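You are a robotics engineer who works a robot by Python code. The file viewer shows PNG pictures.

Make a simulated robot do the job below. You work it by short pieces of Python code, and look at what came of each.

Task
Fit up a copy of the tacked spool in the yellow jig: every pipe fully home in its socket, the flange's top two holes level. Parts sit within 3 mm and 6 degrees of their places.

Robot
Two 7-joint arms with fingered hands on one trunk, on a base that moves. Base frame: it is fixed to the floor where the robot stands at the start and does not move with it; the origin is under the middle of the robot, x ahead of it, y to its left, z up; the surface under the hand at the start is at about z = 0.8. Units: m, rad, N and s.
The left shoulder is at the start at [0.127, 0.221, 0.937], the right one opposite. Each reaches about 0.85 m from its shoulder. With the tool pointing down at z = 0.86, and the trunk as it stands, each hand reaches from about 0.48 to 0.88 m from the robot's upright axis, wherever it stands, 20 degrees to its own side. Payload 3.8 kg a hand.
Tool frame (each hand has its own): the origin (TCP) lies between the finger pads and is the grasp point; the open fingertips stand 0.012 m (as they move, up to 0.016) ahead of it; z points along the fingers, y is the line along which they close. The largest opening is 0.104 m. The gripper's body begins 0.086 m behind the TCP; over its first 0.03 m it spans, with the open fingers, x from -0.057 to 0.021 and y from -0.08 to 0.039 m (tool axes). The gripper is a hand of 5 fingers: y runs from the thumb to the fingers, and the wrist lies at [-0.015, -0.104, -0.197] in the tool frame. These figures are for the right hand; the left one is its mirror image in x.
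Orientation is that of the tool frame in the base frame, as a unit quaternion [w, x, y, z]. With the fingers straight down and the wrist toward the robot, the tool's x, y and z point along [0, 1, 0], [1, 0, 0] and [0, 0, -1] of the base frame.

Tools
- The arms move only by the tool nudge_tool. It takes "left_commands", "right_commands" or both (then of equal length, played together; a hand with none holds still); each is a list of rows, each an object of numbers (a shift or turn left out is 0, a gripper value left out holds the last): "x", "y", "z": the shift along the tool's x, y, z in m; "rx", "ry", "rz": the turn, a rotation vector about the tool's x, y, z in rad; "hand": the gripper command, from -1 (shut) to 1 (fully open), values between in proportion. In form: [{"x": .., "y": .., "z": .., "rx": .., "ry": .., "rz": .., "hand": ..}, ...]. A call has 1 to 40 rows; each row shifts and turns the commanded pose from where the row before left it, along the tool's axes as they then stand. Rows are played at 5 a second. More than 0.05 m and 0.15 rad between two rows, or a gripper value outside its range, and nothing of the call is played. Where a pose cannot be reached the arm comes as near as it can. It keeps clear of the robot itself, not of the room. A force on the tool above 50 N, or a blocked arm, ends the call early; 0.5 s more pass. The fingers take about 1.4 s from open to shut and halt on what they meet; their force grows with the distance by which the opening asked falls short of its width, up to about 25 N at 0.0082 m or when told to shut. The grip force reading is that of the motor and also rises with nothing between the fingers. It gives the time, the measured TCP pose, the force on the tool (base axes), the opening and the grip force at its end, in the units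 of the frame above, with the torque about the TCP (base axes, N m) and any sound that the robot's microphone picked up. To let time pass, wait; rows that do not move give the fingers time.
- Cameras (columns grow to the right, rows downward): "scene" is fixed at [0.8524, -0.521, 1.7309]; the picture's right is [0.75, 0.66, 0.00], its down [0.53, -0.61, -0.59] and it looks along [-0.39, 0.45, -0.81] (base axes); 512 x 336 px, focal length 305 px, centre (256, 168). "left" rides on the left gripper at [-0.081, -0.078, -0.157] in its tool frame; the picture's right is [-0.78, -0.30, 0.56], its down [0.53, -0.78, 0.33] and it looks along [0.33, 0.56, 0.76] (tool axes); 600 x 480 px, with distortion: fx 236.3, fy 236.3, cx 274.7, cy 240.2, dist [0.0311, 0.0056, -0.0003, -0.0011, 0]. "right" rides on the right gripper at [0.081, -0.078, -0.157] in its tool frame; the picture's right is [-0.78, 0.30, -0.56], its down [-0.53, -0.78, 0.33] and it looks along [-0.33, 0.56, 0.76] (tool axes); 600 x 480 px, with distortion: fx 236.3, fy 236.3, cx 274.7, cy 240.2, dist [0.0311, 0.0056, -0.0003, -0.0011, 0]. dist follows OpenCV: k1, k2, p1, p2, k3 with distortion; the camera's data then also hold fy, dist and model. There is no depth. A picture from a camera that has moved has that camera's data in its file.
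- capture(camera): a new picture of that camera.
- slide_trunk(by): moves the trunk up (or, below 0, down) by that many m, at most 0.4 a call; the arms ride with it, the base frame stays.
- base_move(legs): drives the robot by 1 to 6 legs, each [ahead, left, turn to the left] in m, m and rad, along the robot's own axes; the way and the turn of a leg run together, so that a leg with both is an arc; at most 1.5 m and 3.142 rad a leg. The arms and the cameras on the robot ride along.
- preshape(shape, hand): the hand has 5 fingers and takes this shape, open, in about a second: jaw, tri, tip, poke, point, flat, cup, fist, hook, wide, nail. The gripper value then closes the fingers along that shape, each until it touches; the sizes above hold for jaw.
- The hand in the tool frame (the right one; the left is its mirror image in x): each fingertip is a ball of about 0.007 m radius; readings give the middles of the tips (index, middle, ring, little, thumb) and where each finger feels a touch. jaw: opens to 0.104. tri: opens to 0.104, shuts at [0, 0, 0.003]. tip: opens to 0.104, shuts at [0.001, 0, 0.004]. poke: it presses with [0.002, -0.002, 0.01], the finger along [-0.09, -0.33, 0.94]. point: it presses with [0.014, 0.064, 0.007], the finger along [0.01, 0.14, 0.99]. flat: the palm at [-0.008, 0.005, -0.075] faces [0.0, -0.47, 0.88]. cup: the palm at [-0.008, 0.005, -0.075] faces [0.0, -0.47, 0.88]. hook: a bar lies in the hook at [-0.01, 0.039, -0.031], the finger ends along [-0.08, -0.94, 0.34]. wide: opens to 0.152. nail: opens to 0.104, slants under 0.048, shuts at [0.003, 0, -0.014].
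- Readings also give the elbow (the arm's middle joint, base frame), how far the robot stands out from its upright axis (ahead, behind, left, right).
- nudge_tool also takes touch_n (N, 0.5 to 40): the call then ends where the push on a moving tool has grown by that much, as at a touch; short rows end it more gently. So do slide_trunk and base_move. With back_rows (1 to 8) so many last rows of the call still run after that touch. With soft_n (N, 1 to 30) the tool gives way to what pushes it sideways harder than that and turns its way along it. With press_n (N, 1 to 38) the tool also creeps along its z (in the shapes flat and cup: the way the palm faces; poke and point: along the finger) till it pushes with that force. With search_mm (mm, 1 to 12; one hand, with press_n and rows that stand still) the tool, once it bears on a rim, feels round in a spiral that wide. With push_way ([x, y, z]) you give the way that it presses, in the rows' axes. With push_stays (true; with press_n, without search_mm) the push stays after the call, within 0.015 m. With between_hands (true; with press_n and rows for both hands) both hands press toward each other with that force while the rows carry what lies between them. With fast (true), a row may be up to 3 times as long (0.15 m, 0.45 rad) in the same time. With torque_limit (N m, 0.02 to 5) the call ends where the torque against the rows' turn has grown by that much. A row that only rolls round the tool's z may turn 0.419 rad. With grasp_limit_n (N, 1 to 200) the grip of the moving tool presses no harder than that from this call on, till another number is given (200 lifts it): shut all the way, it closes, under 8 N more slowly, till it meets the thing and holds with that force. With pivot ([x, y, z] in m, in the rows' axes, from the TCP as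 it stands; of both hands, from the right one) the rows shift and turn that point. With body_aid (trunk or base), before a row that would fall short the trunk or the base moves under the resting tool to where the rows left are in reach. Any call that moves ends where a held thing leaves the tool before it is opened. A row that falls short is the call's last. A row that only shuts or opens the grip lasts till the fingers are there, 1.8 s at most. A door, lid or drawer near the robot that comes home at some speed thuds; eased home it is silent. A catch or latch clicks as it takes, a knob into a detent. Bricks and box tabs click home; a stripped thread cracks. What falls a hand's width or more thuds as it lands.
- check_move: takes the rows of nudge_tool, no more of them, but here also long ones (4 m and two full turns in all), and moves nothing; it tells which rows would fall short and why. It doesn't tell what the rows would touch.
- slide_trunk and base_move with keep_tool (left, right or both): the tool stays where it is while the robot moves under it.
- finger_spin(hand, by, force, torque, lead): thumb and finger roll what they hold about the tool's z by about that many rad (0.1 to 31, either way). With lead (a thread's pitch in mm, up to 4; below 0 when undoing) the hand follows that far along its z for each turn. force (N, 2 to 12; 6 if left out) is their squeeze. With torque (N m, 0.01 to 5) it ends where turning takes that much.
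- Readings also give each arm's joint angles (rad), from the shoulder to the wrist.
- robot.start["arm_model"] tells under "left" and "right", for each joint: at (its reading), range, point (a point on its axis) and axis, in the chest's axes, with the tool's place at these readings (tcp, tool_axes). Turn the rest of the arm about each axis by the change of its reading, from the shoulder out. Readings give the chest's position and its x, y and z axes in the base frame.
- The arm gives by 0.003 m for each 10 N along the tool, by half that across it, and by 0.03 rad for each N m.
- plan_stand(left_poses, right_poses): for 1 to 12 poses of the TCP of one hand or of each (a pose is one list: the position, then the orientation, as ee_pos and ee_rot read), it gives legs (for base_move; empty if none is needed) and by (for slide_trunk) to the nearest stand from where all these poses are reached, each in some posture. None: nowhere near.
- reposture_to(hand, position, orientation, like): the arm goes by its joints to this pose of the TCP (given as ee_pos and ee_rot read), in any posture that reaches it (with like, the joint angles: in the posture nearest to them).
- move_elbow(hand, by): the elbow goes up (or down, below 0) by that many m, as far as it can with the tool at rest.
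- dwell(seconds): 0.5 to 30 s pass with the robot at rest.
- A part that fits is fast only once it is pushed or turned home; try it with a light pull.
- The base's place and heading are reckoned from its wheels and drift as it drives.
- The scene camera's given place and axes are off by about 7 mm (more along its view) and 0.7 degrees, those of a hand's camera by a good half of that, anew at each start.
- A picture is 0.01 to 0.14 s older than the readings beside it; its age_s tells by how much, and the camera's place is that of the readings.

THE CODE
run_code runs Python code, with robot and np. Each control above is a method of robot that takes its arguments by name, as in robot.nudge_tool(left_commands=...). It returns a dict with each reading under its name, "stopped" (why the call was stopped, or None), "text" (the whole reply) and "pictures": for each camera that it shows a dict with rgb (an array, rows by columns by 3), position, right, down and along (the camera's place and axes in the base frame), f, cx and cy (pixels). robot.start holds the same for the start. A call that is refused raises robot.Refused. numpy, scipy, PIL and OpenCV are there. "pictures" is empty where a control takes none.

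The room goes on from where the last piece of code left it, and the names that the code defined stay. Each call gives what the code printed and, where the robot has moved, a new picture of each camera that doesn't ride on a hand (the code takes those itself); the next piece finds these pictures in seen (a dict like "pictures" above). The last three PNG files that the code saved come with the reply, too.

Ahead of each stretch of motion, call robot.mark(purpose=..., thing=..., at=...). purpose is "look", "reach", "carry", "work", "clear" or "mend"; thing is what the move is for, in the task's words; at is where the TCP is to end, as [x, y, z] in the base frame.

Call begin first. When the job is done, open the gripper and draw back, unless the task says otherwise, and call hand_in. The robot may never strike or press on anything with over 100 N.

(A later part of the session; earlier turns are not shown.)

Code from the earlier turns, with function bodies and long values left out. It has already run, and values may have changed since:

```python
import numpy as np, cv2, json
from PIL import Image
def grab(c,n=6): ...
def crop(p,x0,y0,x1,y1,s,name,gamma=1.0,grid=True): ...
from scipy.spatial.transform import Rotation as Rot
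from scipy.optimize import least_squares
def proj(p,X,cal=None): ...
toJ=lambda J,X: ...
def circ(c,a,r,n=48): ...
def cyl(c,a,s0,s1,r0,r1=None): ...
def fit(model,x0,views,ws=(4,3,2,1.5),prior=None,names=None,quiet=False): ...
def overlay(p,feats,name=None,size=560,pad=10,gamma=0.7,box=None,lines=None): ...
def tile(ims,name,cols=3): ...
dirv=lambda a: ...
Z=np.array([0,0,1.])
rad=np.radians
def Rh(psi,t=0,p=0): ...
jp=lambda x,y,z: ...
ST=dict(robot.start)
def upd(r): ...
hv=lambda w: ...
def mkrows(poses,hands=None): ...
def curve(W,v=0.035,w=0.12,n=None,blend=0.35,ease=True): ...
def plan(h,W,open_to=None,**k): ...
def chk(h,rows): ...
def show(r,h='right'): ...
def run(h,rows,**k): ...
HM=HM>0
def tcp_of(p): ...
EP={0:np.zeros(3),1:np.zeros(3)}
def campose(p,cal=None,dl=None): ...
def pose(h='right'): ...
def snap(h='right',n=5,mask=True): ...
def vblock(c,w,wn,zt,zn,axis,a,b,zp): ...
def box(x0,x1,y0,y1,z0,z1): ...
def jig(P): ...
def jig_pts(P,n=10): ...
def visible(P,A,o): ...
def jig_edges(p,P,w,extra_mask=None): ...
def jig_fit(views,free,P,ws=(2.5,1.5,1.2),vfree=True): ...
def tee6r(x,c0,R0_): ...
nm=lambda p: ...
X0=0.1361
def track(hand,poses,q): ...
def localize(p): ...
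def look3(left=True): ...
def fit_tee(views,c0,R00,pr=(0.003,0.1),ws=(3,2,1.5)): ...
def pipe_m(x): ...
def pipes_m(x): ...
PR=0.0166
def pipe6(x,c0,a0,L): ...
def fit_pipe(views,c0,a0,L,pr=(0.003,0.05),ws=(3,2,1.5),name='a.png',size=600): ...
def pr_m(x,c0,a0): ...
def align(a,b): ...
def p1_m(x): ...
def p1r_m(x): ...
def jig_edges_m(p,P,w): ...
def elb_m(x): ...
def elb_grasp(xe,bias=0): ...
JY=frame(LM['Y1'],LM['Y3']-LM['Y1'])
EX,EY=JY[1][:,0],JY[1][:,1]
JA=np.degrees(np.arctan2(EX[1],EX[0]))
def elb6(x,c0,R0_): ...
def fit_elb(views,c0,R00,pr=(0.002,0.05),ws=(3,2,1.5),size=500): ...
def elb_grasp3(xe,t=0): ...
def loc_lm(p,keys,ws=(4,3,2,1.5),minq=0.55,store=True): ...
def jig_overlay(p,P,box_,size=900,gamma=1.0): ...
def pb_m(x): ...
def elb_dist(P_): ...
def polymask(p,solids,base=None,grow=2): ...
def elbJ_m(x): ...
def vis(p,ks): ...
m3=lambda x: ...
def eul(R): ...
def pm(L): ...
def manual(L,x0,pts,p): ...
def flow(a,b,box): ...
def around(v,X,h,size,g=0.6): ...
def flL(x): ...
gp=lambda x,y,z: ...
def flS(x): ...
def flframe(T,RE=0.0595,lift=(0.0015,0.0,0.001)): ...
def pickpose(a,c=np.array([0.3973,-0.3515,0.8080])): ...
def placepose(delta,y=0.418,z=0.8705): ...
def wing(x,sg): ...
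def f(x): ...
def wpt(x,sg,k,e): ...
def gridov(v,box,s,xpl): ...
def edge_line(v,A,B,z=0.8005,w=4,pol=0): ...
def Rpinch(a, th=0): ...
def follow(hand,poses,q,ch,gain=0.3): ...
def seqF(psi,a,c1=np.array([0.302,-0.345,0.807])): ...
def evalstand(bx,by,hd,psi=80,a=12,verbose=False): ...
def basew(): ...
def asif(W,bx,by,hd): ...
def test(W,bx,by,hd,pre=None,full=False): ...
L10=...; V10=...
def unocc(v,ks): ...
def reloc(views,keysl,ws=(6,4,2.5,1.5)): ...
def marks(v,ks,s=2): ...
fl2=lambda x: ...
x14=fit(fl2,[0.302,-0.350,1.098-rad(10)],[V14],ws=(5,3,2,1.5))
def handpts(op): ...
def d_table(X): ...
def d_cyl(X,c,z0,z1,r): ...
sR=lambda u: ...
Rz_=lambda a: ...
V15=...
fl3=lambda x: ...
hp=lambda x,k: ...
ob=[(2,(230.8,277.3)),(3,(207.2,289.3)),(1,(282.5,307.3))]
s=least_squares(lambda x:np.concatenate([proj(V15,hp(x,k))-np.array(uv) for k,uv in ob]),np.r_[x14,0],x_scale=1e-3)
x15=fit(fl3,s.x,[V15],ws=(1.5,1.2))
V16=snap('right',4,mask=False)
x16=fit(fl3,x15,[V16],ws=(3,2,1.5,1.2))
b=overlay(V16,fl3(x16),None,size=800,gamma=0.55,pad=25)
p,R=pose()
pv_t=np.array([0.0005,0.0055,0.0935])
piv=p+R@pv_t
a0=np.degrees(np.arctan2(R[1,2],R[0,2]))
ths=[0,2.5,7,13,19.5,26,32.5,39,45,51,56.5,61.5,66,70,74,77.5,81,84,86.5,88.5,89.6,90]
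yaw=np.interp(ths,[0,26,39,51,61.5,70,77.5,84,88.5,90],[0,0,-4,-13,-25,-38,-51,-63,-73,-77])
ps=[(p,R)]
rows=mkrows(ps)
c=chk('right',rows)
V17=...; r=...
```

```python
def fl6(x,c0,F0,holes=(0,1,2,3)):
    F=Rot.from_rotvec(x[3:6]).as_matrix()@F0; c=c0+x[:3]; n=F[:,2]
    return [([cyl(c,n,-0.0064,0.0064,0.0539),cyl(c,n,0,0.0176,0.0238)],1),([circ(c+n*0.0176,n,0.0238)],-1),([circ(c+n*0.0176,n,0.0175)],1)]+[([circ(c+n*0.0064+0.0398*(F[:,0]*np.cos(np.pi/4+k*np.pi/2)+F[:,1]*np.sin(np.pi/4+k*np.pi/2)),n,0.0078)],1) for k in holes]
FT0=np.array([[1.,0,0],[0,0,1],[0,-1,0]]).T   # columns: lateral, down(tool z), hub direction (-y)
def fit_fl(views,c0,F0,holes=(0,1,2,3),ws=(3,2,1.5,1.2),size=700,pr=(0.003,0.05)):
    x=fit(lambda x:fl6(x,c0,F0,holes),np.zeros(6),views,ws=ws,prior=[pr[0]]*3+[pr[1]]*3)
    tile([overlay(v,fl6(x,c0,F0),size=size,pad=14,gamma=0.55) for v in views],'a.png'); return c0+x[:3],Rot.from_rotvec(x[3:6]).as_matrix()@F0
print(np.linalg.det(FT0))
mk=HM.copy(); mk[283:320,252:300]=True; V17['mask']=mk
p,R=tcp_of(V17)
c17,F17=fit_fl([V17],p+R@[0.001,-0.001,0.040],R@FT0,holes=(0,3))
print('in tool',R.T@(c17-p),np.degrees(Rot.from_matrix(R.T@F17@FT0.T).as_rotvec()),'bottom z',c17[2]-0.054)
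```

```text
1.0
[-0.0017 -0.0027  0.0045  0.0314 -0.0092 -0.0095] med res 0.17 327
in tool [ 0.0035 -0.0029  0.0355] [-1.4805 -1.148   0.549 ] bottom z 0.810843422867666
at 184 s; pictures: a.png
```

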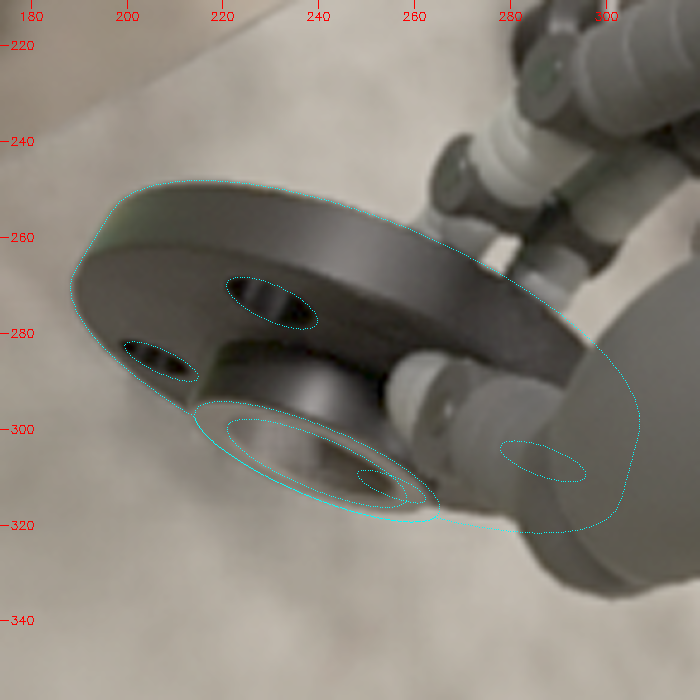

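```python
p,R=pose()
robot.mark(purpose='carry',thing='flange',at=list(map(float,jp(X0,0.414,0.9115))))
W=[(p+Z*0.04+[0.003,0.004,0],Rh(103)),(np.array([0.365,-0.30,1.03]),Rh(70))]
rows=plan('right',W,v=0.02,w=0.09); c=chk('right',rows)
Wp=[(jp(X0,0.30,1.035),Rh(JA+90)),(jp(X0,0.42,1.02),Rh(JA+90)),(jp(X0,0.42,0.9115),Rh(JA+90)),(jp(X0,0.395,0.9115),Rh(JA+90))]
c2=test(Wp,-0.07,0.14,20,pre=W)
if 'every row' in c['text'] and 'every row' in c2['text']:
    r=run('right',rows)
    V18=snap('right',3,mask=False)
    print('slip px',flow(V17,V18,(215,262,245,290)))
    tile([crop(V17,170,230,310,330,5,None,0.6),crop(V18,170,230,310,330,5,None,0.6)],'a.png')
```

```text
CHECK 11 every row is in reach
right fingertips at the last pose, as now bent (base frame): [[0.359, -0.283, 1.024], [0.378, -0.291, 1.025], [0.387, -0.31, 1.093], [0.398, -0.316, 1.099], [0.359, -0.308, 1.027]]
-0.07 0.14 20 | every row is in reach
t 187.3 stop: None | right [ 0.365  -0.2987  1.0289] J [ 0.0387 -0.2809  1.0289] open 0.0075 grip 24.9 F [-0.2, 0.1, -9.4] M [0.04, 0.01, -0.02] q [2.012, 1.124, -1.536, 1.412, 2.128, -1.41, -0.843]
    right_touch: [[0.0064, 0.0047, 0.0037], [-0.0079, 0.0096, 0.0047], -, -, [-0.0027, -0.0069, 0.0023]]
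    right joints allow a turn about the tool's z of: [3.491, -1.047]
slip px [ 0.5316 -0.4536]
at 187 s; pictures: scene, a.png
```

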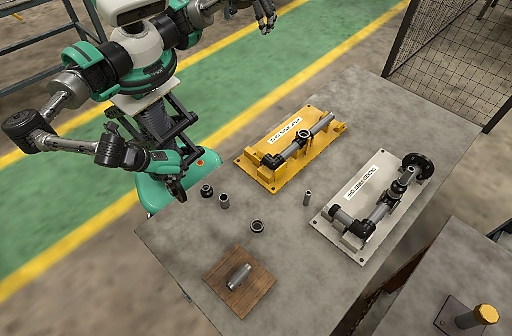

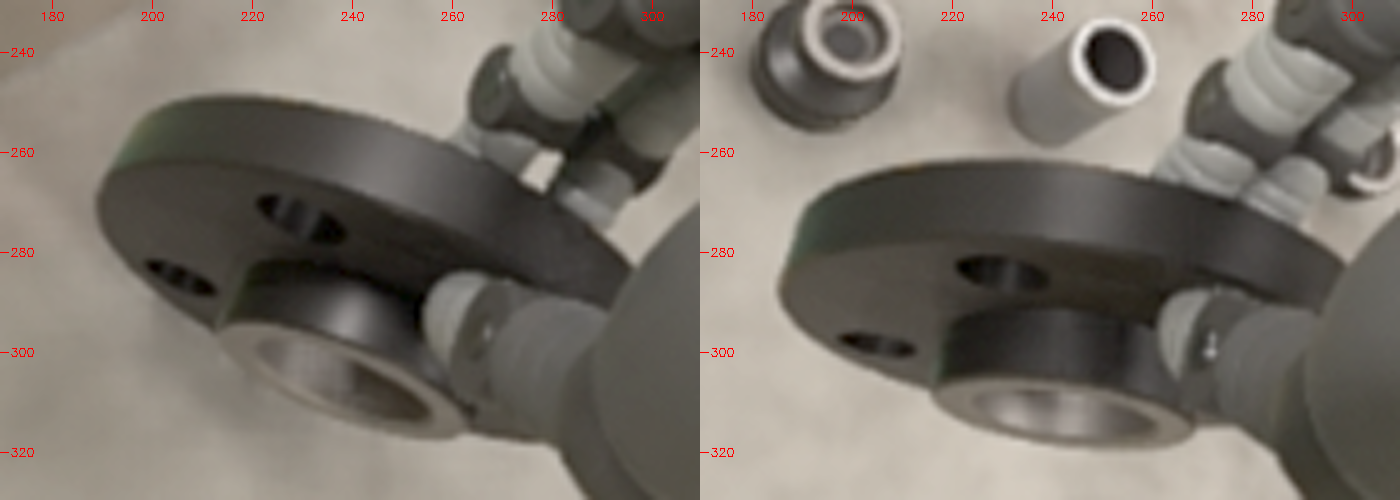

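```python
print(ST['right_fingertips'])
r=upd(robot.dwell(seconds=0.6)); show(r); print(r['right_fingertips'])
V19=snap('right',4,mask=False); print('creep px',flow(V18,V19,(215,272,245,300)),flow(V18,V19,(188,285,215,305)))
mk=HM.copy(); mk[286:322,259:300]=True; V19['mask']=mk
p,R=tcp_of(V19)
F0=R@Rot.from_euler('z',rad(-15)).as_matrix()@FT0
ob=[(0,(230.2,284.3)),(3,(205,298.5))]
def hole(c,F,k): return c+F[:,2]*0.0064+0.0398*(F[:,0]*np.cos(np.pi/4+k*np.pi/2)+F[:,1]*np.sin(np.pi/4+k*np.pi/2))
print([np.round(proj(V19,hole(p+R@[0,0,0.041],F0,k)),1).tolist() for k in range(4)])
c19,F19=fit_fl([V19],p+R@[0.0,0.0,0.041],F0,holes=(0,3),ws=(5,4,3,2,1.5,1.2))
print('in tool',R.T@(c19-p),np.degrees(Rot.from_matrix(R.T@F19@FT0.T).as_rotvec()))
```

```text
[[0.0075, 0.0102, 0.0028], [-0.0083, 0.0129, 0.0052], [-0.0254, -0.0045, -0.0654], [-0.0369, -0.0058, -0.0703], [-0.0043, -0.0107, 0.0012]]
t 187.9 stop: None | right [ 0.3653 -0.2988  1.0288] J [ 0.039  -0.281   1.0288] open 0.0075 grip 24.7 F [-0.6, -0.4, -9.2] M [0.04, 0.02, 0.01] q [2.014, 1.124, -1.536, 1.414, 2.121, -1.408, -0.843]
    left_mean force: [-0.09, 0.1, -0.36]
    right_mean force: [0.01, 0.22, -9.32]
    right_touch: [[0.0078, 0.0056, 0.0039], [-0.0075, 0.0081, 0.0046], -, -, [-0.0019, -0.0069, 0.0018]]
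[[0.0091, 0.01, 0.0026], [-0.008, 0.0119, 0.0034], [-0.0254, -0.0045, -0.0654], [-0.0369, -0.0058, -0.0703], [-0.0018, -0.0123, 0.0012]]
creep px [-0.7668 -1.7616] [ 0.1059 -2.4006]
[[208.1, 294.4], [258.5, 305.3], [290.4, 298.0], [233.1, 283.5]]
[-0.0031 -0.0045  0.0024 -0.036  -0.0154 -0.1074] med res 0.2 334
in tool [ 0.0014 -0.0053  0.0386] [ 1.8226 -1.2934 -8.8423]
at 188 s; pictures: scene, a.png
```

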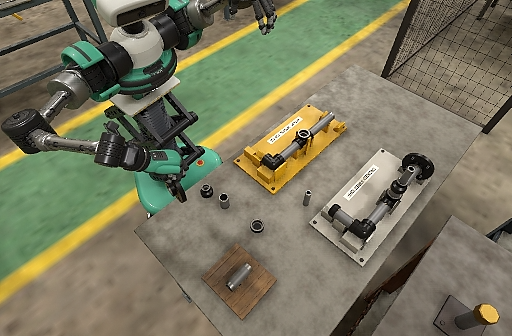

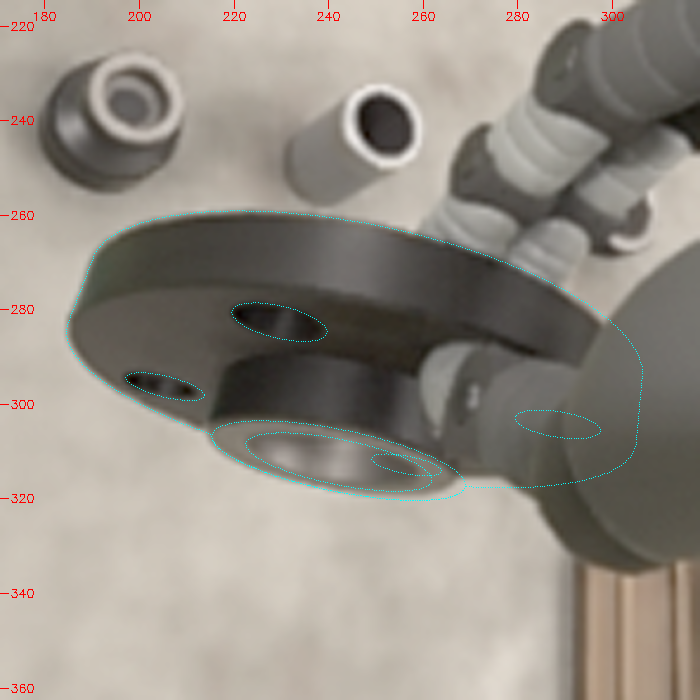

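```python
r=upd(robot.base_move(legs=[[0.159,0.131,rad(17)]])); show(r); print(r['right_fingertips'])
EP[3]=EP[2].copy(); CUR=3; print(basew())
V20=snap('right',4,mask=False); L20=snap('left',4,mask=False)
print('slip px',flow(V19,V20,(215,272,245,300)))
Image.fromarray(V20['rgb']).save('r.png'); Image.fromarray(L20['rgb']).save('l.png')
```

```text
t 190.0 stop: None | right [0.5491 0.0376 1.0304] J [0.1998 0.067  1.0304] open 0.0074 grip 24.3 F [-1.3, -0.1, -8.7] M [0.0, -0.05, 0.01] q [2.016, 1.126, -1.536, 1.415, 2.121, -1.41, -0.843]
    right_touch: [[0.0085, 0.007, 0.0043], [-0.0053, 0.0054, 0.0024], -, -, [0.0033, -0.008, 0.0034]]
[[0.0091, 0.0106, 0.0038], [-0.0056, 0.0103, 0.0033], [-0.0254, -0.0045, -0.0654], [-0.0369, -0.0058, -0.0703], [0.004, -0.0123, 0.0035]]
(array([-0.073 ,  0.1381]), np.float64(20.13752431717884))
slip px [1.9869 0.1506]
at 190 s; pictures: scene, r.png, l.png
```

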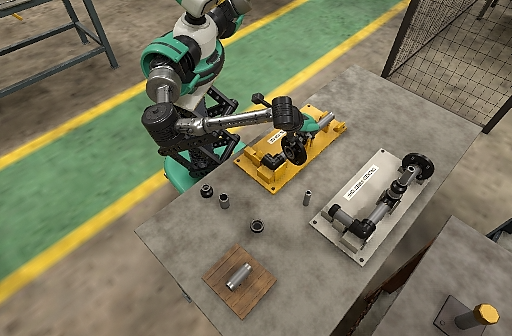

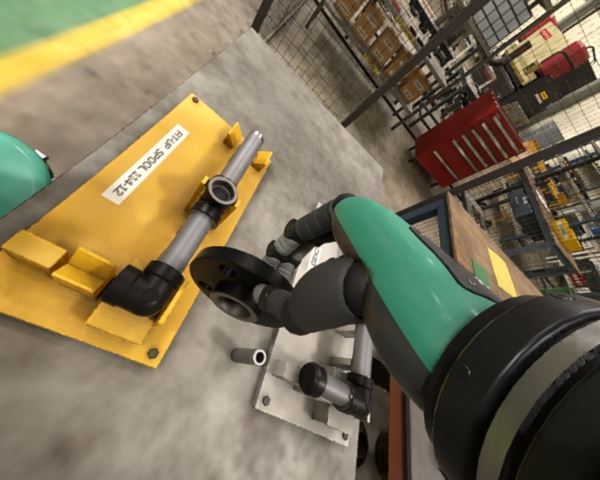

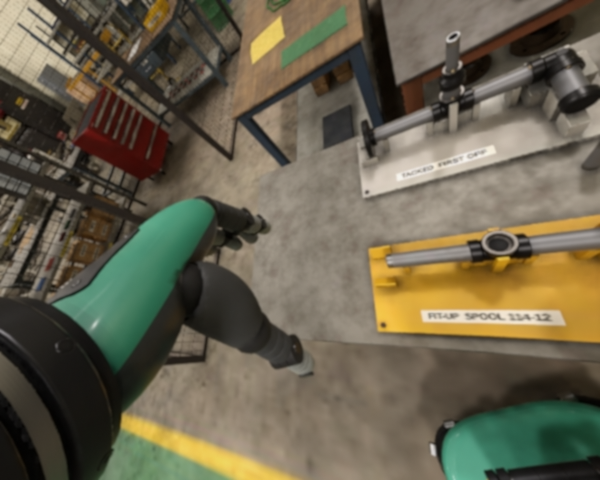

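```python
kR=[k for k in unocc(V20,['Y1','Y2','Y3','G1','G2','thin'])]; kL=unocc(L20,['Y3','G3'])
print(kR,kL); reloc([V20,L20],[kR,kL])
mk=HM.copy(); mk[282:322,250:300]=True; V20['mask']=mk
p,R=tcp_of(V20)
c20,F20=fit_fl([V20],p+R@[0.0,0.0,0.041],R@Rot.from_euler('z',rad(4)).as_matrix()@FT0,holes=(0,3),ws=(5,4,3,2,1.5,1.2))
print('in tool',R.T@(c20-p),np.degrees(Rot.from_matrix(R.T@F20@FT0.T).as_rotvec()))
loc_lm(V10,unocc(V10,['Y3','G3','G1','G2','thin']),store=False); loc_lm(L10,unocc(L10,['Y3','G3']),store=False)
pcm=lambda x:[([cyl(jp(x[0],x[1],x[2]),EY+EX*x[3],-0.08,0,PR)],0)]
vv=[]
for v in (V10,V20,L20):
    w=dict(v); u=proj(v,jp(X0,0.385,0.87)); u2=proj(v,jp(X0,0.335,0.87)); m=np.ones((480,600),np.uint8); cv2.circle(m,tuple(int(a) for a in u),int(np.linalg.norm(u-u2)),0,-1); w['mask']=m>0; vv.append(w)
xpc=fit(pcm,[X0,0.392,0.870,0],vv,ws=(2,1.5,1.2),prior=[0.003,0.005,0.003,0.005])
tile([overlay(v,pcm(xpc),size=450) for v in vv],'b.png')
```

```text
['Y2', 'Y3', 'G1', 'G2'] ['Y3', 'G3']
EP [-0.0003 -0.0017  0.0057] [('r', 'Y2', [-0.1, 0.0]), ('r', 'Y3', [0.2, 0.2]), ('r', 'G1', [0.0, -0.0]), ('r', 'G2', [-0.0, -0.1]), ('l', 'Y3', [0.0, 0.1]), ('l', 'G3', [0.0, 0.1])] [array([ 0.0001,  0.0002,  0.0004, -0.001 ,  0.0005,  0.0002]), array([ 0.0001,  0.0003, -0.    , -0.0017,  0.0004,  0.0005])]
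[-0.0041 -0.0044  0.0004 -0.0149 -0.0455 -0.0781] med res 0.19 350
in tool [ 0.0039 -0.0046  0.0406] [ 0.6541 -2.6667  8.4731]
loc [-0.0006 -0.0001  0.      0.0005 -0.0017 -0.0002] [('G3', [-0.3, -0.0]), ('G1', [0.0, 0.0]), ('thin', [-0.1, -0.1])]
loc [ 0.0002 -0.0001 -0.0001  0.0006  0.0009 -0.0002] [('Y3', [0.1, -0.1]), ('G3', [0.1, -0.1])]
[0.1358 0.3931 0.8722 0.0039] med res 0.19 245
at 190 s; pictures: a.png, b.png
```

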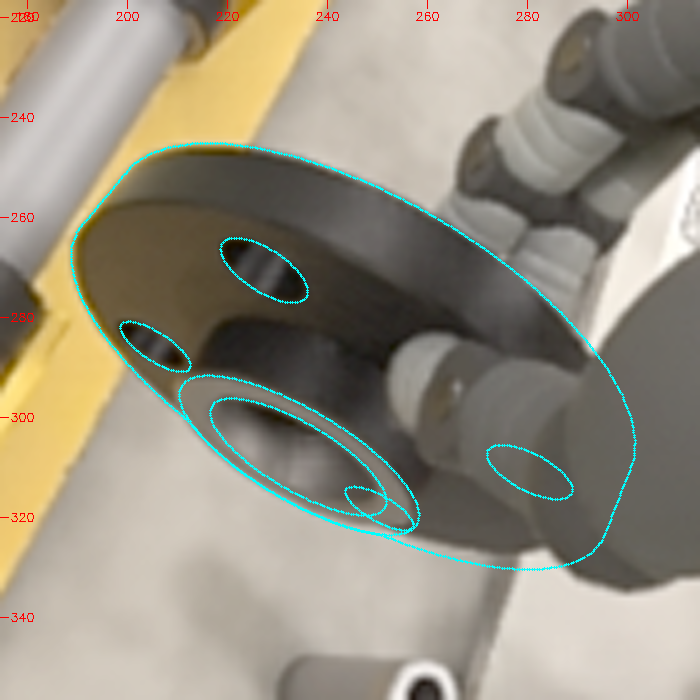

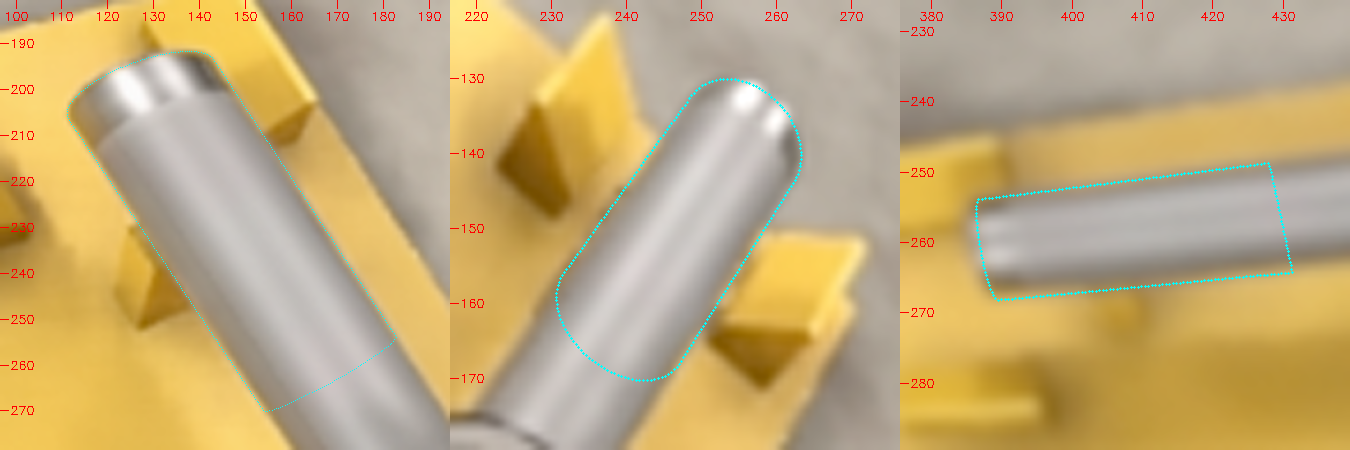

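```python
RT=Rh(JA+90)
W=[(jp(X0+0.012,0.35,1.028),RT),(jp(X0,0.424,1.01),RT),(jp(X0,0.423,0.929),RT)]
ps=curve([pose()]+W,v=0.028,w=0.1,blend=0.4); 
for pp,_ in ps: 
    j=toJ(JY,pp); print(np.round(j,3),end=' ')
rows=mkrows(ps); c=chk('right',rows)
if 'every row' in c['text']:
    r=run('right',rows); print(r['right_fingertips'])
    V21=snap('right',3,mask=False); L21b=snap('left',3,mask=False); S21=grab('scene',3)
    Image.fromarray(V21['rgb']).save('r.png'); Image.fromarray(L21b['rgb']).save('l.png')
```

```text
[0.2  0.07 1.03] [0.198 0.081 1.03 ] [0.194 0.102 1.03 ] [0.189 0.13  1.03 ] [0.184 0.157 1.03 ] [0.179 0.184 1.029] [0.174 0.211 1.029] [0.169 0.238 1.029] [0.164 0.265 1.029] [0.159 0.292 1.028] [0.154 0.32  1.028] [0.149 0.347 1.027] [0.144 0.373 1.022] [0.14  0.399 1.016] [0.137 0.418 1.003] [0.136 0.424 0.98 ] [0.136 0.423 0.952] [0.136 0.423 0.936] [0.136 0.423 0.929] CHECK 18 every row is in reach
right fingertips at the last pose, as now bent (base frame): [[0.504, 0.409, 0.923], [0.519, 0.407, 0.924], [0.537, 0.391, 0.992], [0.549, 0.389, 0.998], [0.507, 0.385, 0.924]]
t 194.8 stop: None | right [0.5083 0.3993 0.9273] J [0.1348 0.4251 0.9273] open 0.0078 grip 25.3 F [0.0, 0.4, -9.3] M [0.0, -0.05, -0.01] q [1.847, 0.267, -1.634, 1.061, 1.918, -0.974, -0.443]
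    right_touch: [[0.0087, 0.0064, 0.003], [-0.0102, 0.0066, 0.0034], -, -, [0.0004, -0.0081, 0.0038]]
    right joints allow a turn about the tool's z of: [2.269, -0.524]
[[0.0096, 0.0103, 0.0039], [-0.0098, 0.0107, 0.0043], [-0.0254, -0.0045, -0.0654], [-0.0369, -0.0058, -0.0703], [0.0005, -0.0123, 0.0029]]
at 195 s; pictures: scene, r.png, l.png
```

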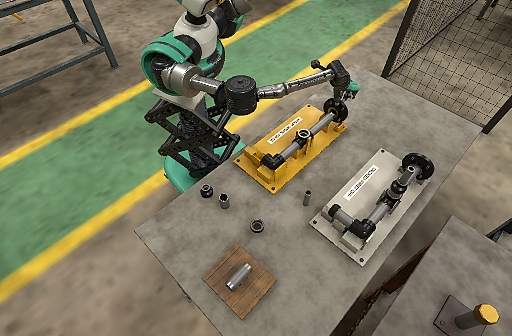

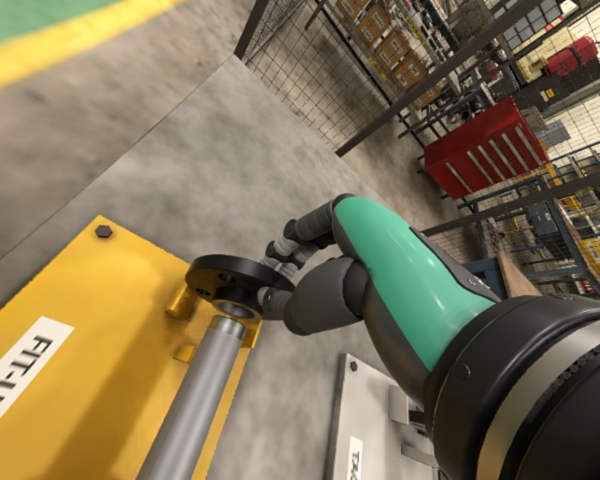

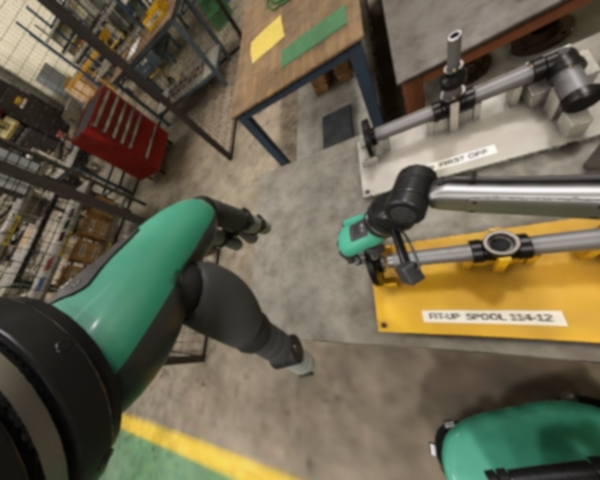

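```python
loc_lm(V21,['Y3','G3'],store=False); loc_lm(L21b,['Y3','G3'],store=False)
mk=HM.copy(); mk[284:322,255:300]=True; V21['mask']=mk
mk=np.zeros((336,512),bool); S21['mask']=mk
p,R=tcp_of(V21)
def rep_fl(c,F):
    M=JY[1].T@F; print('flange J',toJ(JY,c),'yaw',np.round(np.degrees(M[0,2]),1),'hub up',np.round(np.degrees(M[2,2]),1),'roll',np.round(np.degrees(np.arctan2(M[2,0],-M[0,0])),1),'mouth',toJ(JY,c+F[:,2]*0.0176))
c21,F21=fit_fl([V21],p+R@[0.0,-0.001,0.046],R@FT0,holes=(0,3),ws=(4,3,2,1.5,1.2))
print('in tool',R.T@(c21-p),np.degrees(Rot.from_matrix(R.T@F21@FT0.T).as_rotvec())); rep_fl(c21,F21); print(toJ(JY,p))
m=fl6(np.zeros(6),c21,F21)+pcm(xpc)
tile([overlay(V21,m,size=600,box=(170,235,300,365)),overlay(L21b,m,size=600,box=(350,230,420,300)),overlay(S21,m,size=600,box=(312,88,362,138))],'b.png')
```

```text
loc [ 0.0001 -0.0006  0.0006  0.0025 -0.0001 -0.0004] [('Y3', [0.1, 0.0]), ('G3', [-0.1, -0.5])]
loc [-0.0001 -0.0001 -0.      0.0003 -0.0003 -0.0003] [('Y3', [0.1, 0.1]), ('G3', [-0.2, -0.2])]
[-0.0032 -0.004   0.0045 -0.028  -0.0208  0.0334] med res 0.2 349
in tool [ 0.003  -0.0052  0.0414] [ 1.5184 -1.2957 -1.9191]
flange J [0.1326 0.4201 0.8855] yaw 1.9 hub up 1.5 roll -1.4 mouth [0.1332 0.4025 0.886 ]
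[0.1354 0.4252 0.927 ]
at 195 s; pictures: a.png, b.png
```

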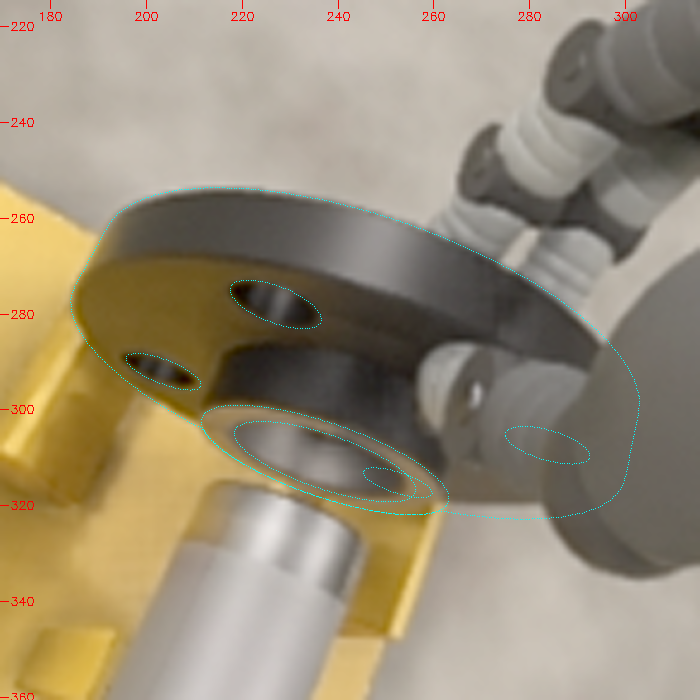

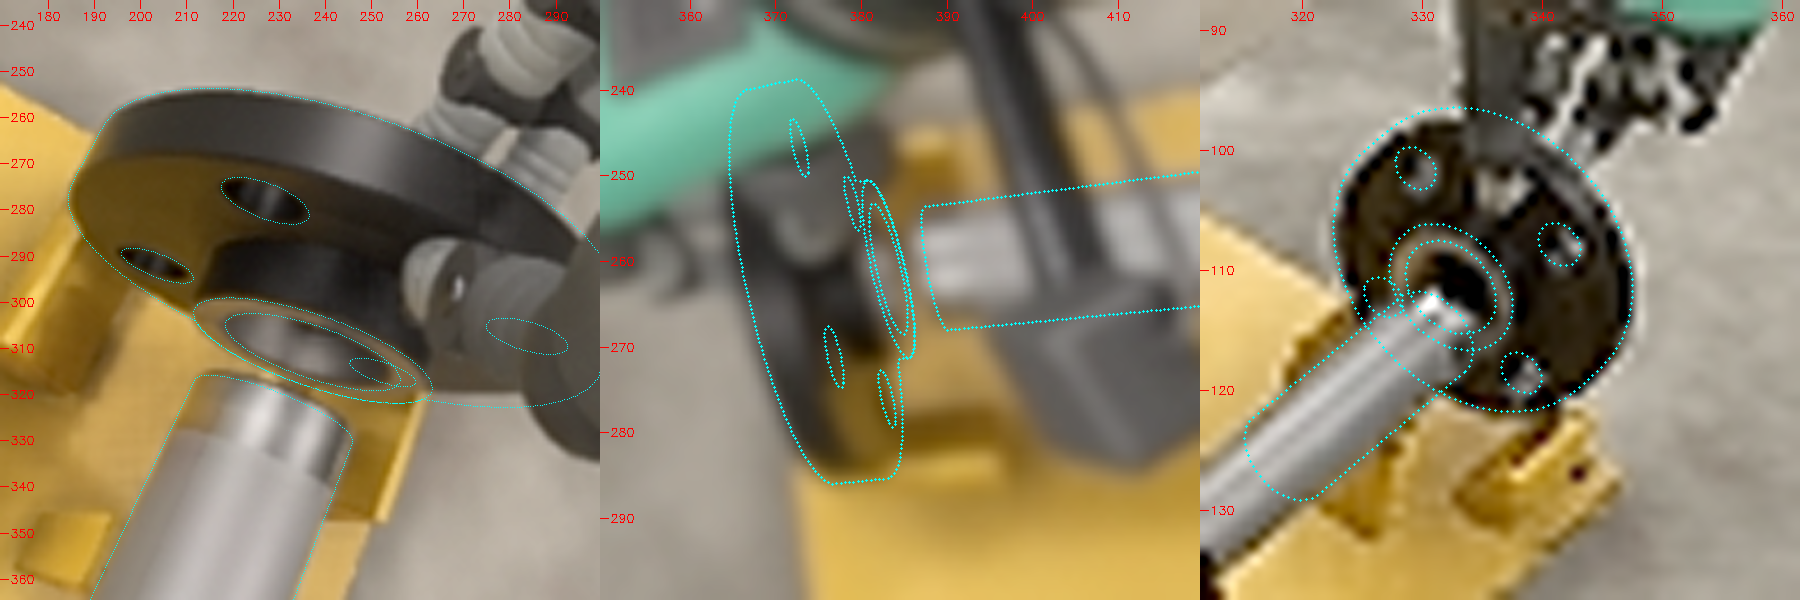

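```python
m=np.ones((480,600),bool); m[258:290,360:384]=False; L21b['mask']=m
m=np.zeros((336,512),bool); m[90:104,332:350]=True; m[110:135,312:335]=True; S21['mask']=m
ray_=(c21-campose(V21)[0]); ray_/=np.linalg.norm(ray_)
c21b,F21b=fit_fl([V21,L21b,S21],c21+ray_*0.005,F21,holes=(0,3),ws=(2,1.5,1.2),size=550,pr=(0.005,0.05))
print('in tool',R.T@(c21b-p)); rep_fl(c21b,F21b)
```

```text
[-0.0014 -0.001   0.0023 -0.0066  0.0001 -0.0043] med res 0.29 491
in tool [ 0.0026 -0.0046  0.0435]
flange J [0.133  0.4206 0.8835] yaw 1.7 hub up 1.9 roll -1.4 mouth [0.1335 0.4031 0.884 ]
at 195 s; pictures: a.png
```

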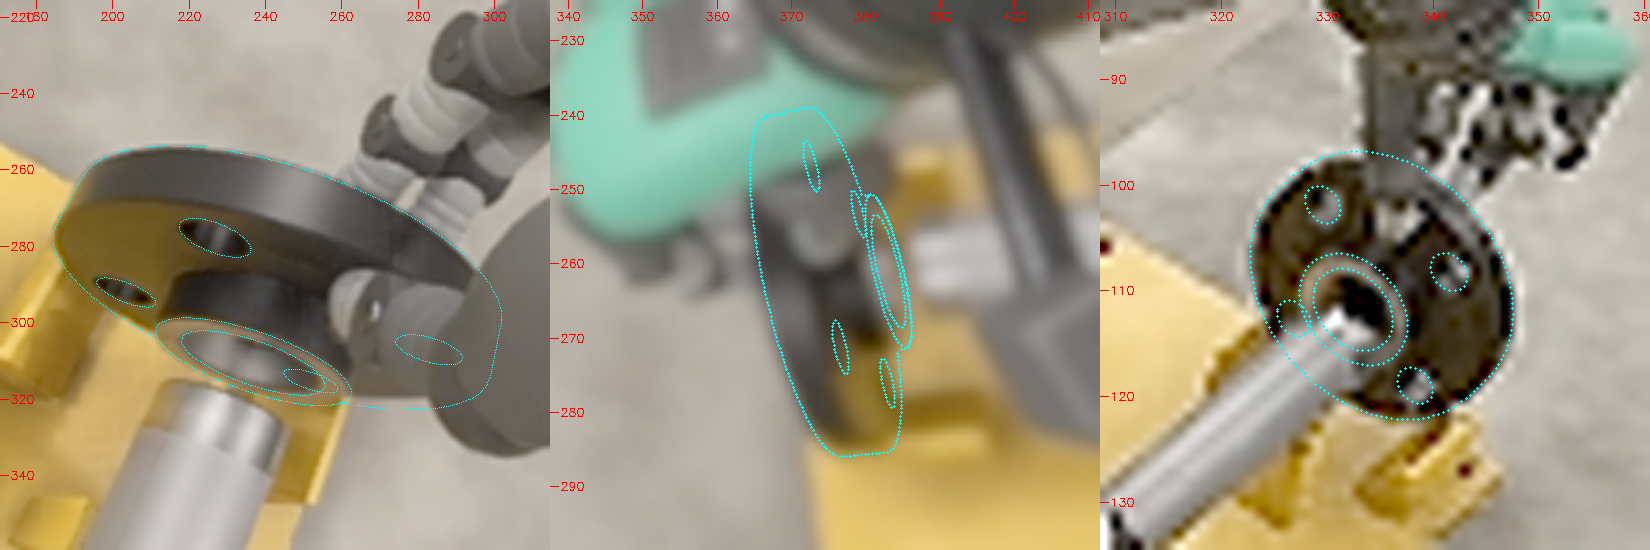

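```python
p,R=pose()
d=EX*0.0015-EY*0.0075
ps=[(p,R),(p+d*0.35-Z*0.002,R),(p+d*0.8-Z*0.005,R),(p+d-Z*0.0075,R)]+[(p+d-Z*z,R) for z in (0.009,0.0102,0.0114,0.0126,0.0138,0.015,0.0162)]
r=run('right',mkrows(ps),touch_n=3); print(r['right_fingertips'])
V22=snap('right',3,mask=False); L22=snap('left',3,mask=False)
loc_lm(V22,['Y3','G3'],store=False); loc_lm(L22,['Y3','G3'],store=False)
mk=HM.copy(); mk[284:322,255:300]=True; V22['mask']=mk
p,R=tcp_of(V22); pp,RR=tcp_of(V21)
c22,F22=fit_fl([V22],p+c21b-pp,F21b,holes=(0,3),ws=(4,3,2,1.5,1.2),size=900); print('in tool',R.T@(c22-p)); rep_fl(c22,F22)
tile([crop(V22,185,270,285,360,8,None,0.6),crop(L22,355,235,415,290,13,None,0.6)],'b.png')
```

```text
t 196.6 stop: stopped in row 7 (right hand): the force on the tool changed by as much as was asked; the commanded pose now lies on the row's line, as far along as the tool got | right [0.5114 0.3906 0.9181] J [0.1386 0.4167 0.9181] open 0.0077 grip 24.9 F [0.8, 0.4, -8.3] M [0.08, -0.02, 0.02] q [1.831, 0.291, -1.63, 1.082, 1.909, -0.967, -0.45]
    right_touch: [[0.0093, 0.0059, 0.0025], [-0.0088, 0.007, 0.0039], -, -, [0.0004, -0.0068, 0.003]]
    right joints allow a turn about the tool's z of: [2.269, -0.524]
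    stopped in row 7 (right hand): the force on the tool changed by as much as was asked; the commanded pose now lies on the row's line, as far along as the tool got
[[0.0083, 0.0101, 0.0032], [-0.0092, 0.0114, 0.0035], [-0.0254, -0.0045, -0.0654], [-0.0369, -0.0058, -0.0703], [-0.0012, -0.0123, 0.0034]]
loc [ 0.0002 -0.0002  0.0006  0.0012  0.0002 -0.0008] [('Y3', [0.1, 0.1]), ('G3', [-0.0, -0.4])]
loc [-0.0001 -0.0001 -0.      0.0003 -0.0004 -0.0004] [('Y3', [0.1, 0.1]), ('G3', [-0.2, -0.2])]
[-0.0002 -0.0006  0.0028  0.0099 -0.0015  0.0261] med res 0.2 308
in tool [ 0.0027 -0.0052  0.0407]
flange J [0.1357 0.4126 0.8784] yaw 3.2 hub up 1.3 roll -1.5 mouth [0.1367 0.395  0.8788]
at 197 s; pictures: scene, a.png, b.png
```

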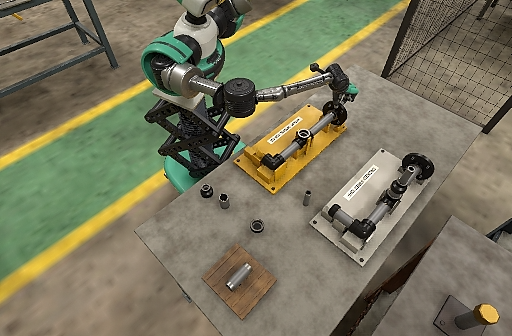

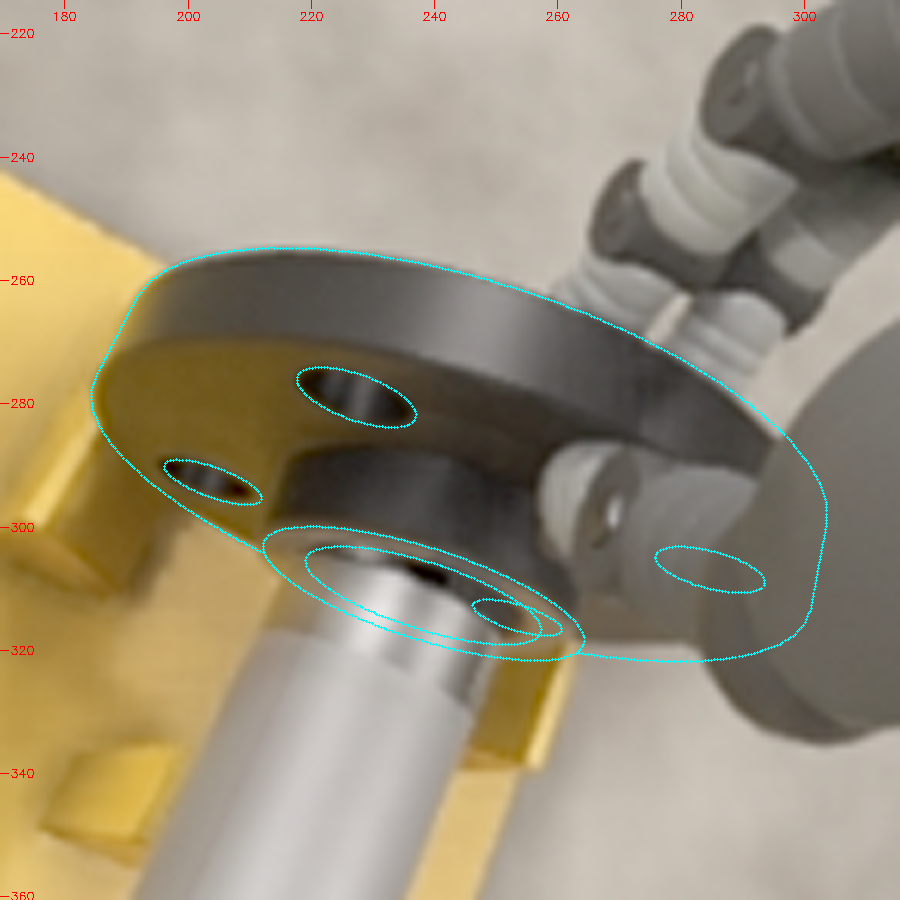

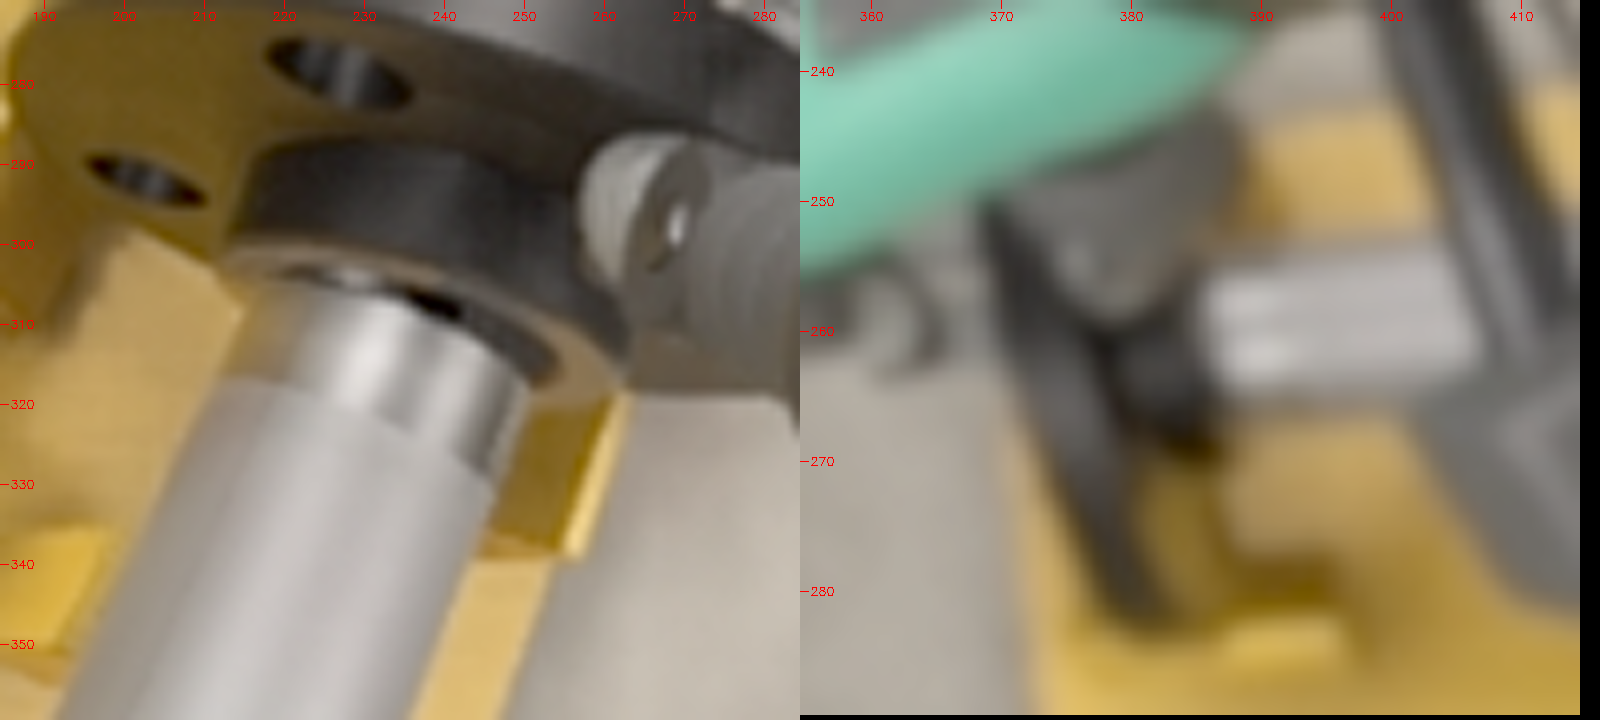

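```python
def mv(h,ds,**k):
    p,R=pose(h); return run(h,mkrows([(p,R)]+[(p+EX*d[0]+EY*d[1]+Z*d[2],R) for d in np.array(ds)*1e-3]),**k)
r=mv('right',[(-1.2,0,-0.6),(-2.4,0,-2),(-2.4,0,-2),(-2.4,0,-2)])
def lookF(name='b.png'):
    V=snap('right',3,mask=False); L=snap('left',3,mask=False)
    loc_lm(V,['Y3','G3'],store=False)
    tile([crop(V,180,265,280,355,8,None,0.6),crop(L,360,235,420,290,13,None,0.6)],name); return V,L
V23,L23=lookF()
```

```text
t 197.6 stop: None | right [0.5102 0.3911 0.9194] J [0.1373 0.4171 0.9194] open 0.0076 grip 24.9 F [3.0, -0.3, -4.0] M [0.03, -0.08, -0.03] q [1.833, 0.298, -1.632, 1.098, 1.904, -0.96, -0.442]
    left_mean force: [-0.1, 0.03, -0.33]
    right_mean force: [2.71, 0.18, -4.91]
    right_touch: [[0.0086, 0.0051, 0.0035], [-0.0083, 0.0071, 0.0036], -, -, [0.0001, -0.0069, 0.0031]]
    right joints allow a turn about the tool's z of: [2.269, -0.524]
loc [ 0.0002 -0.0001 -0.      0.0004  0.0005 -0.0008] [('Y3', [-0.0, 0.1]), ('G3', [0.2, -0.2])]
at 198 s; pictures: scene, b.png
```

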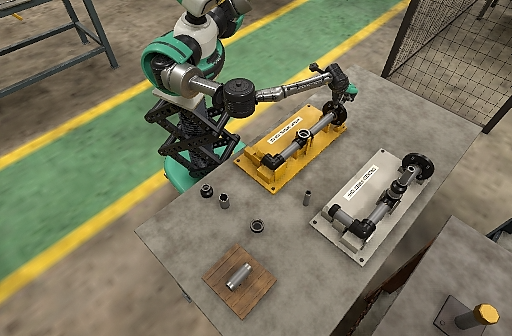

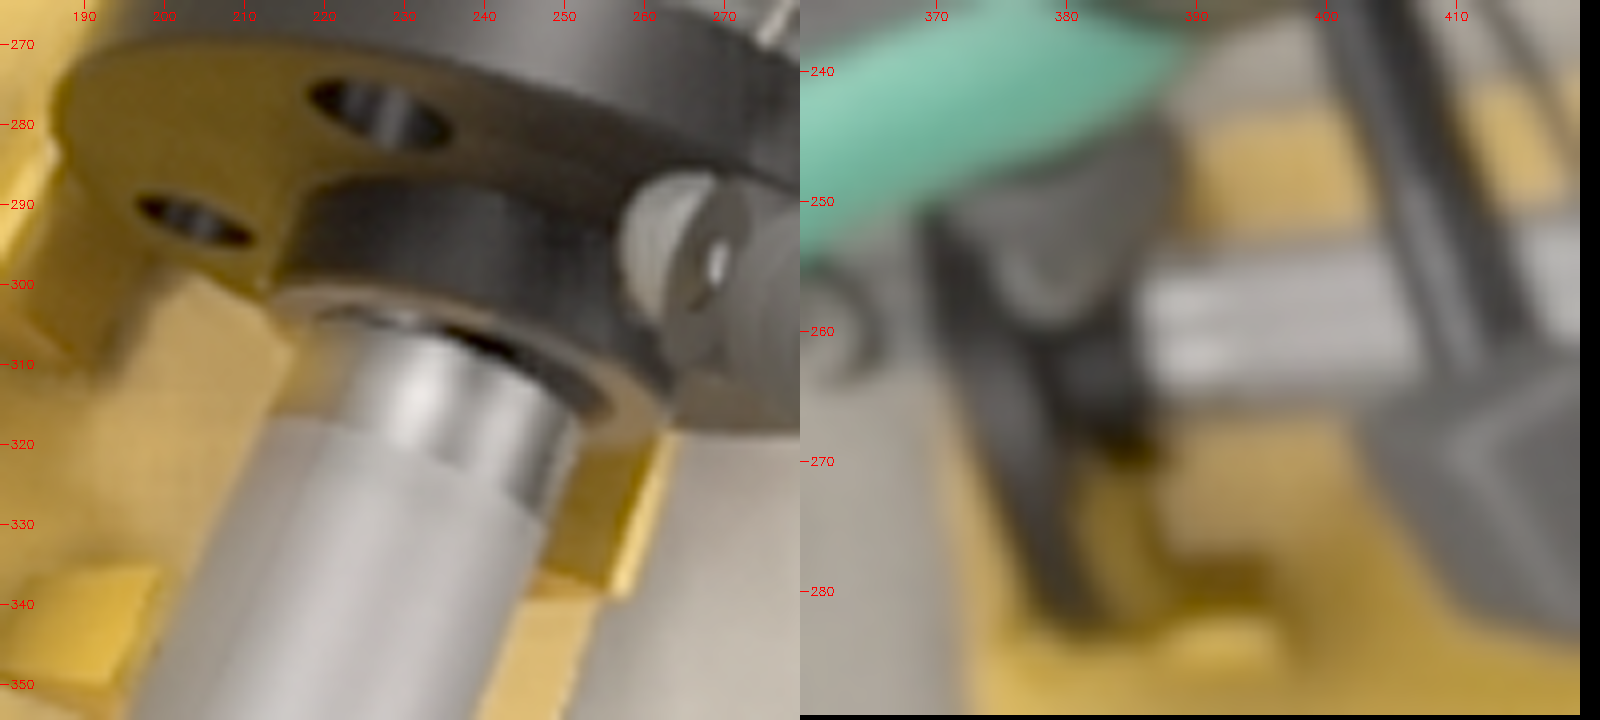

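```python
r=mv('right',[(1.0,0,0),(1.8,0,0),(1.8,0,0),(1.8,0,0)])
V24,L24=lookF()
mk=HM.copy(); mk[284:322,255:300]=True; V24['mask']=mk
p,R=tcp_of(V24); pp,RR=tcp_of(V22)
c24,F24=fit_fl([V24],p+c22-pp,F22,holes=(0,3),ws=(3,2,1.5,1.2),size=700); print('in tool',R.T@(c24-p)); rep_fl(c24,F24)
```

```text
t 198.7 stop: None | right [0.5107 0.3914 0.9192] J [0.1378 0.4174 0.9192] open 0.0074 grip 25.3 F [3.0, 0.2, -4.4] M [0.03, -0.04, -0.02] q [1.831, 0.295, -1.63, 1.091, 1.904, -0.963, -0.445]
    left_mean force: [0.25, 0.03, -0.16]
    right_mean force: [2.49, 0.12, -4.8]
    right_touch: [[0.0093, 0.0057, 0.0029], [-0.0069, 0.007, 0.003], -, -, [0.0003, -0.0072, 0.0031]]
    right joints allow a turn about the tool's z of: [2.269, -0.524]
loc [-0.0003  0.0001  0.0002  0.0005 -0.0009 -0.001 ] [('Y3', [-0.1, 0.2]), ('G3', [-0.1, -0.3])]
[ 0.0005  0.0002  0.0008  0.007  -0.0141  0.0069] med res 0.2 311
in tool [ 0.0022 -0.005   0.0399]
flange J [0.1354 0.4126 0.8793] yaw 3.5 hub up 0.9 roll -2.3 mouth [0.1365 0.395  0.8795]
at 199 s; pictures: scene, b.png, a.png
```

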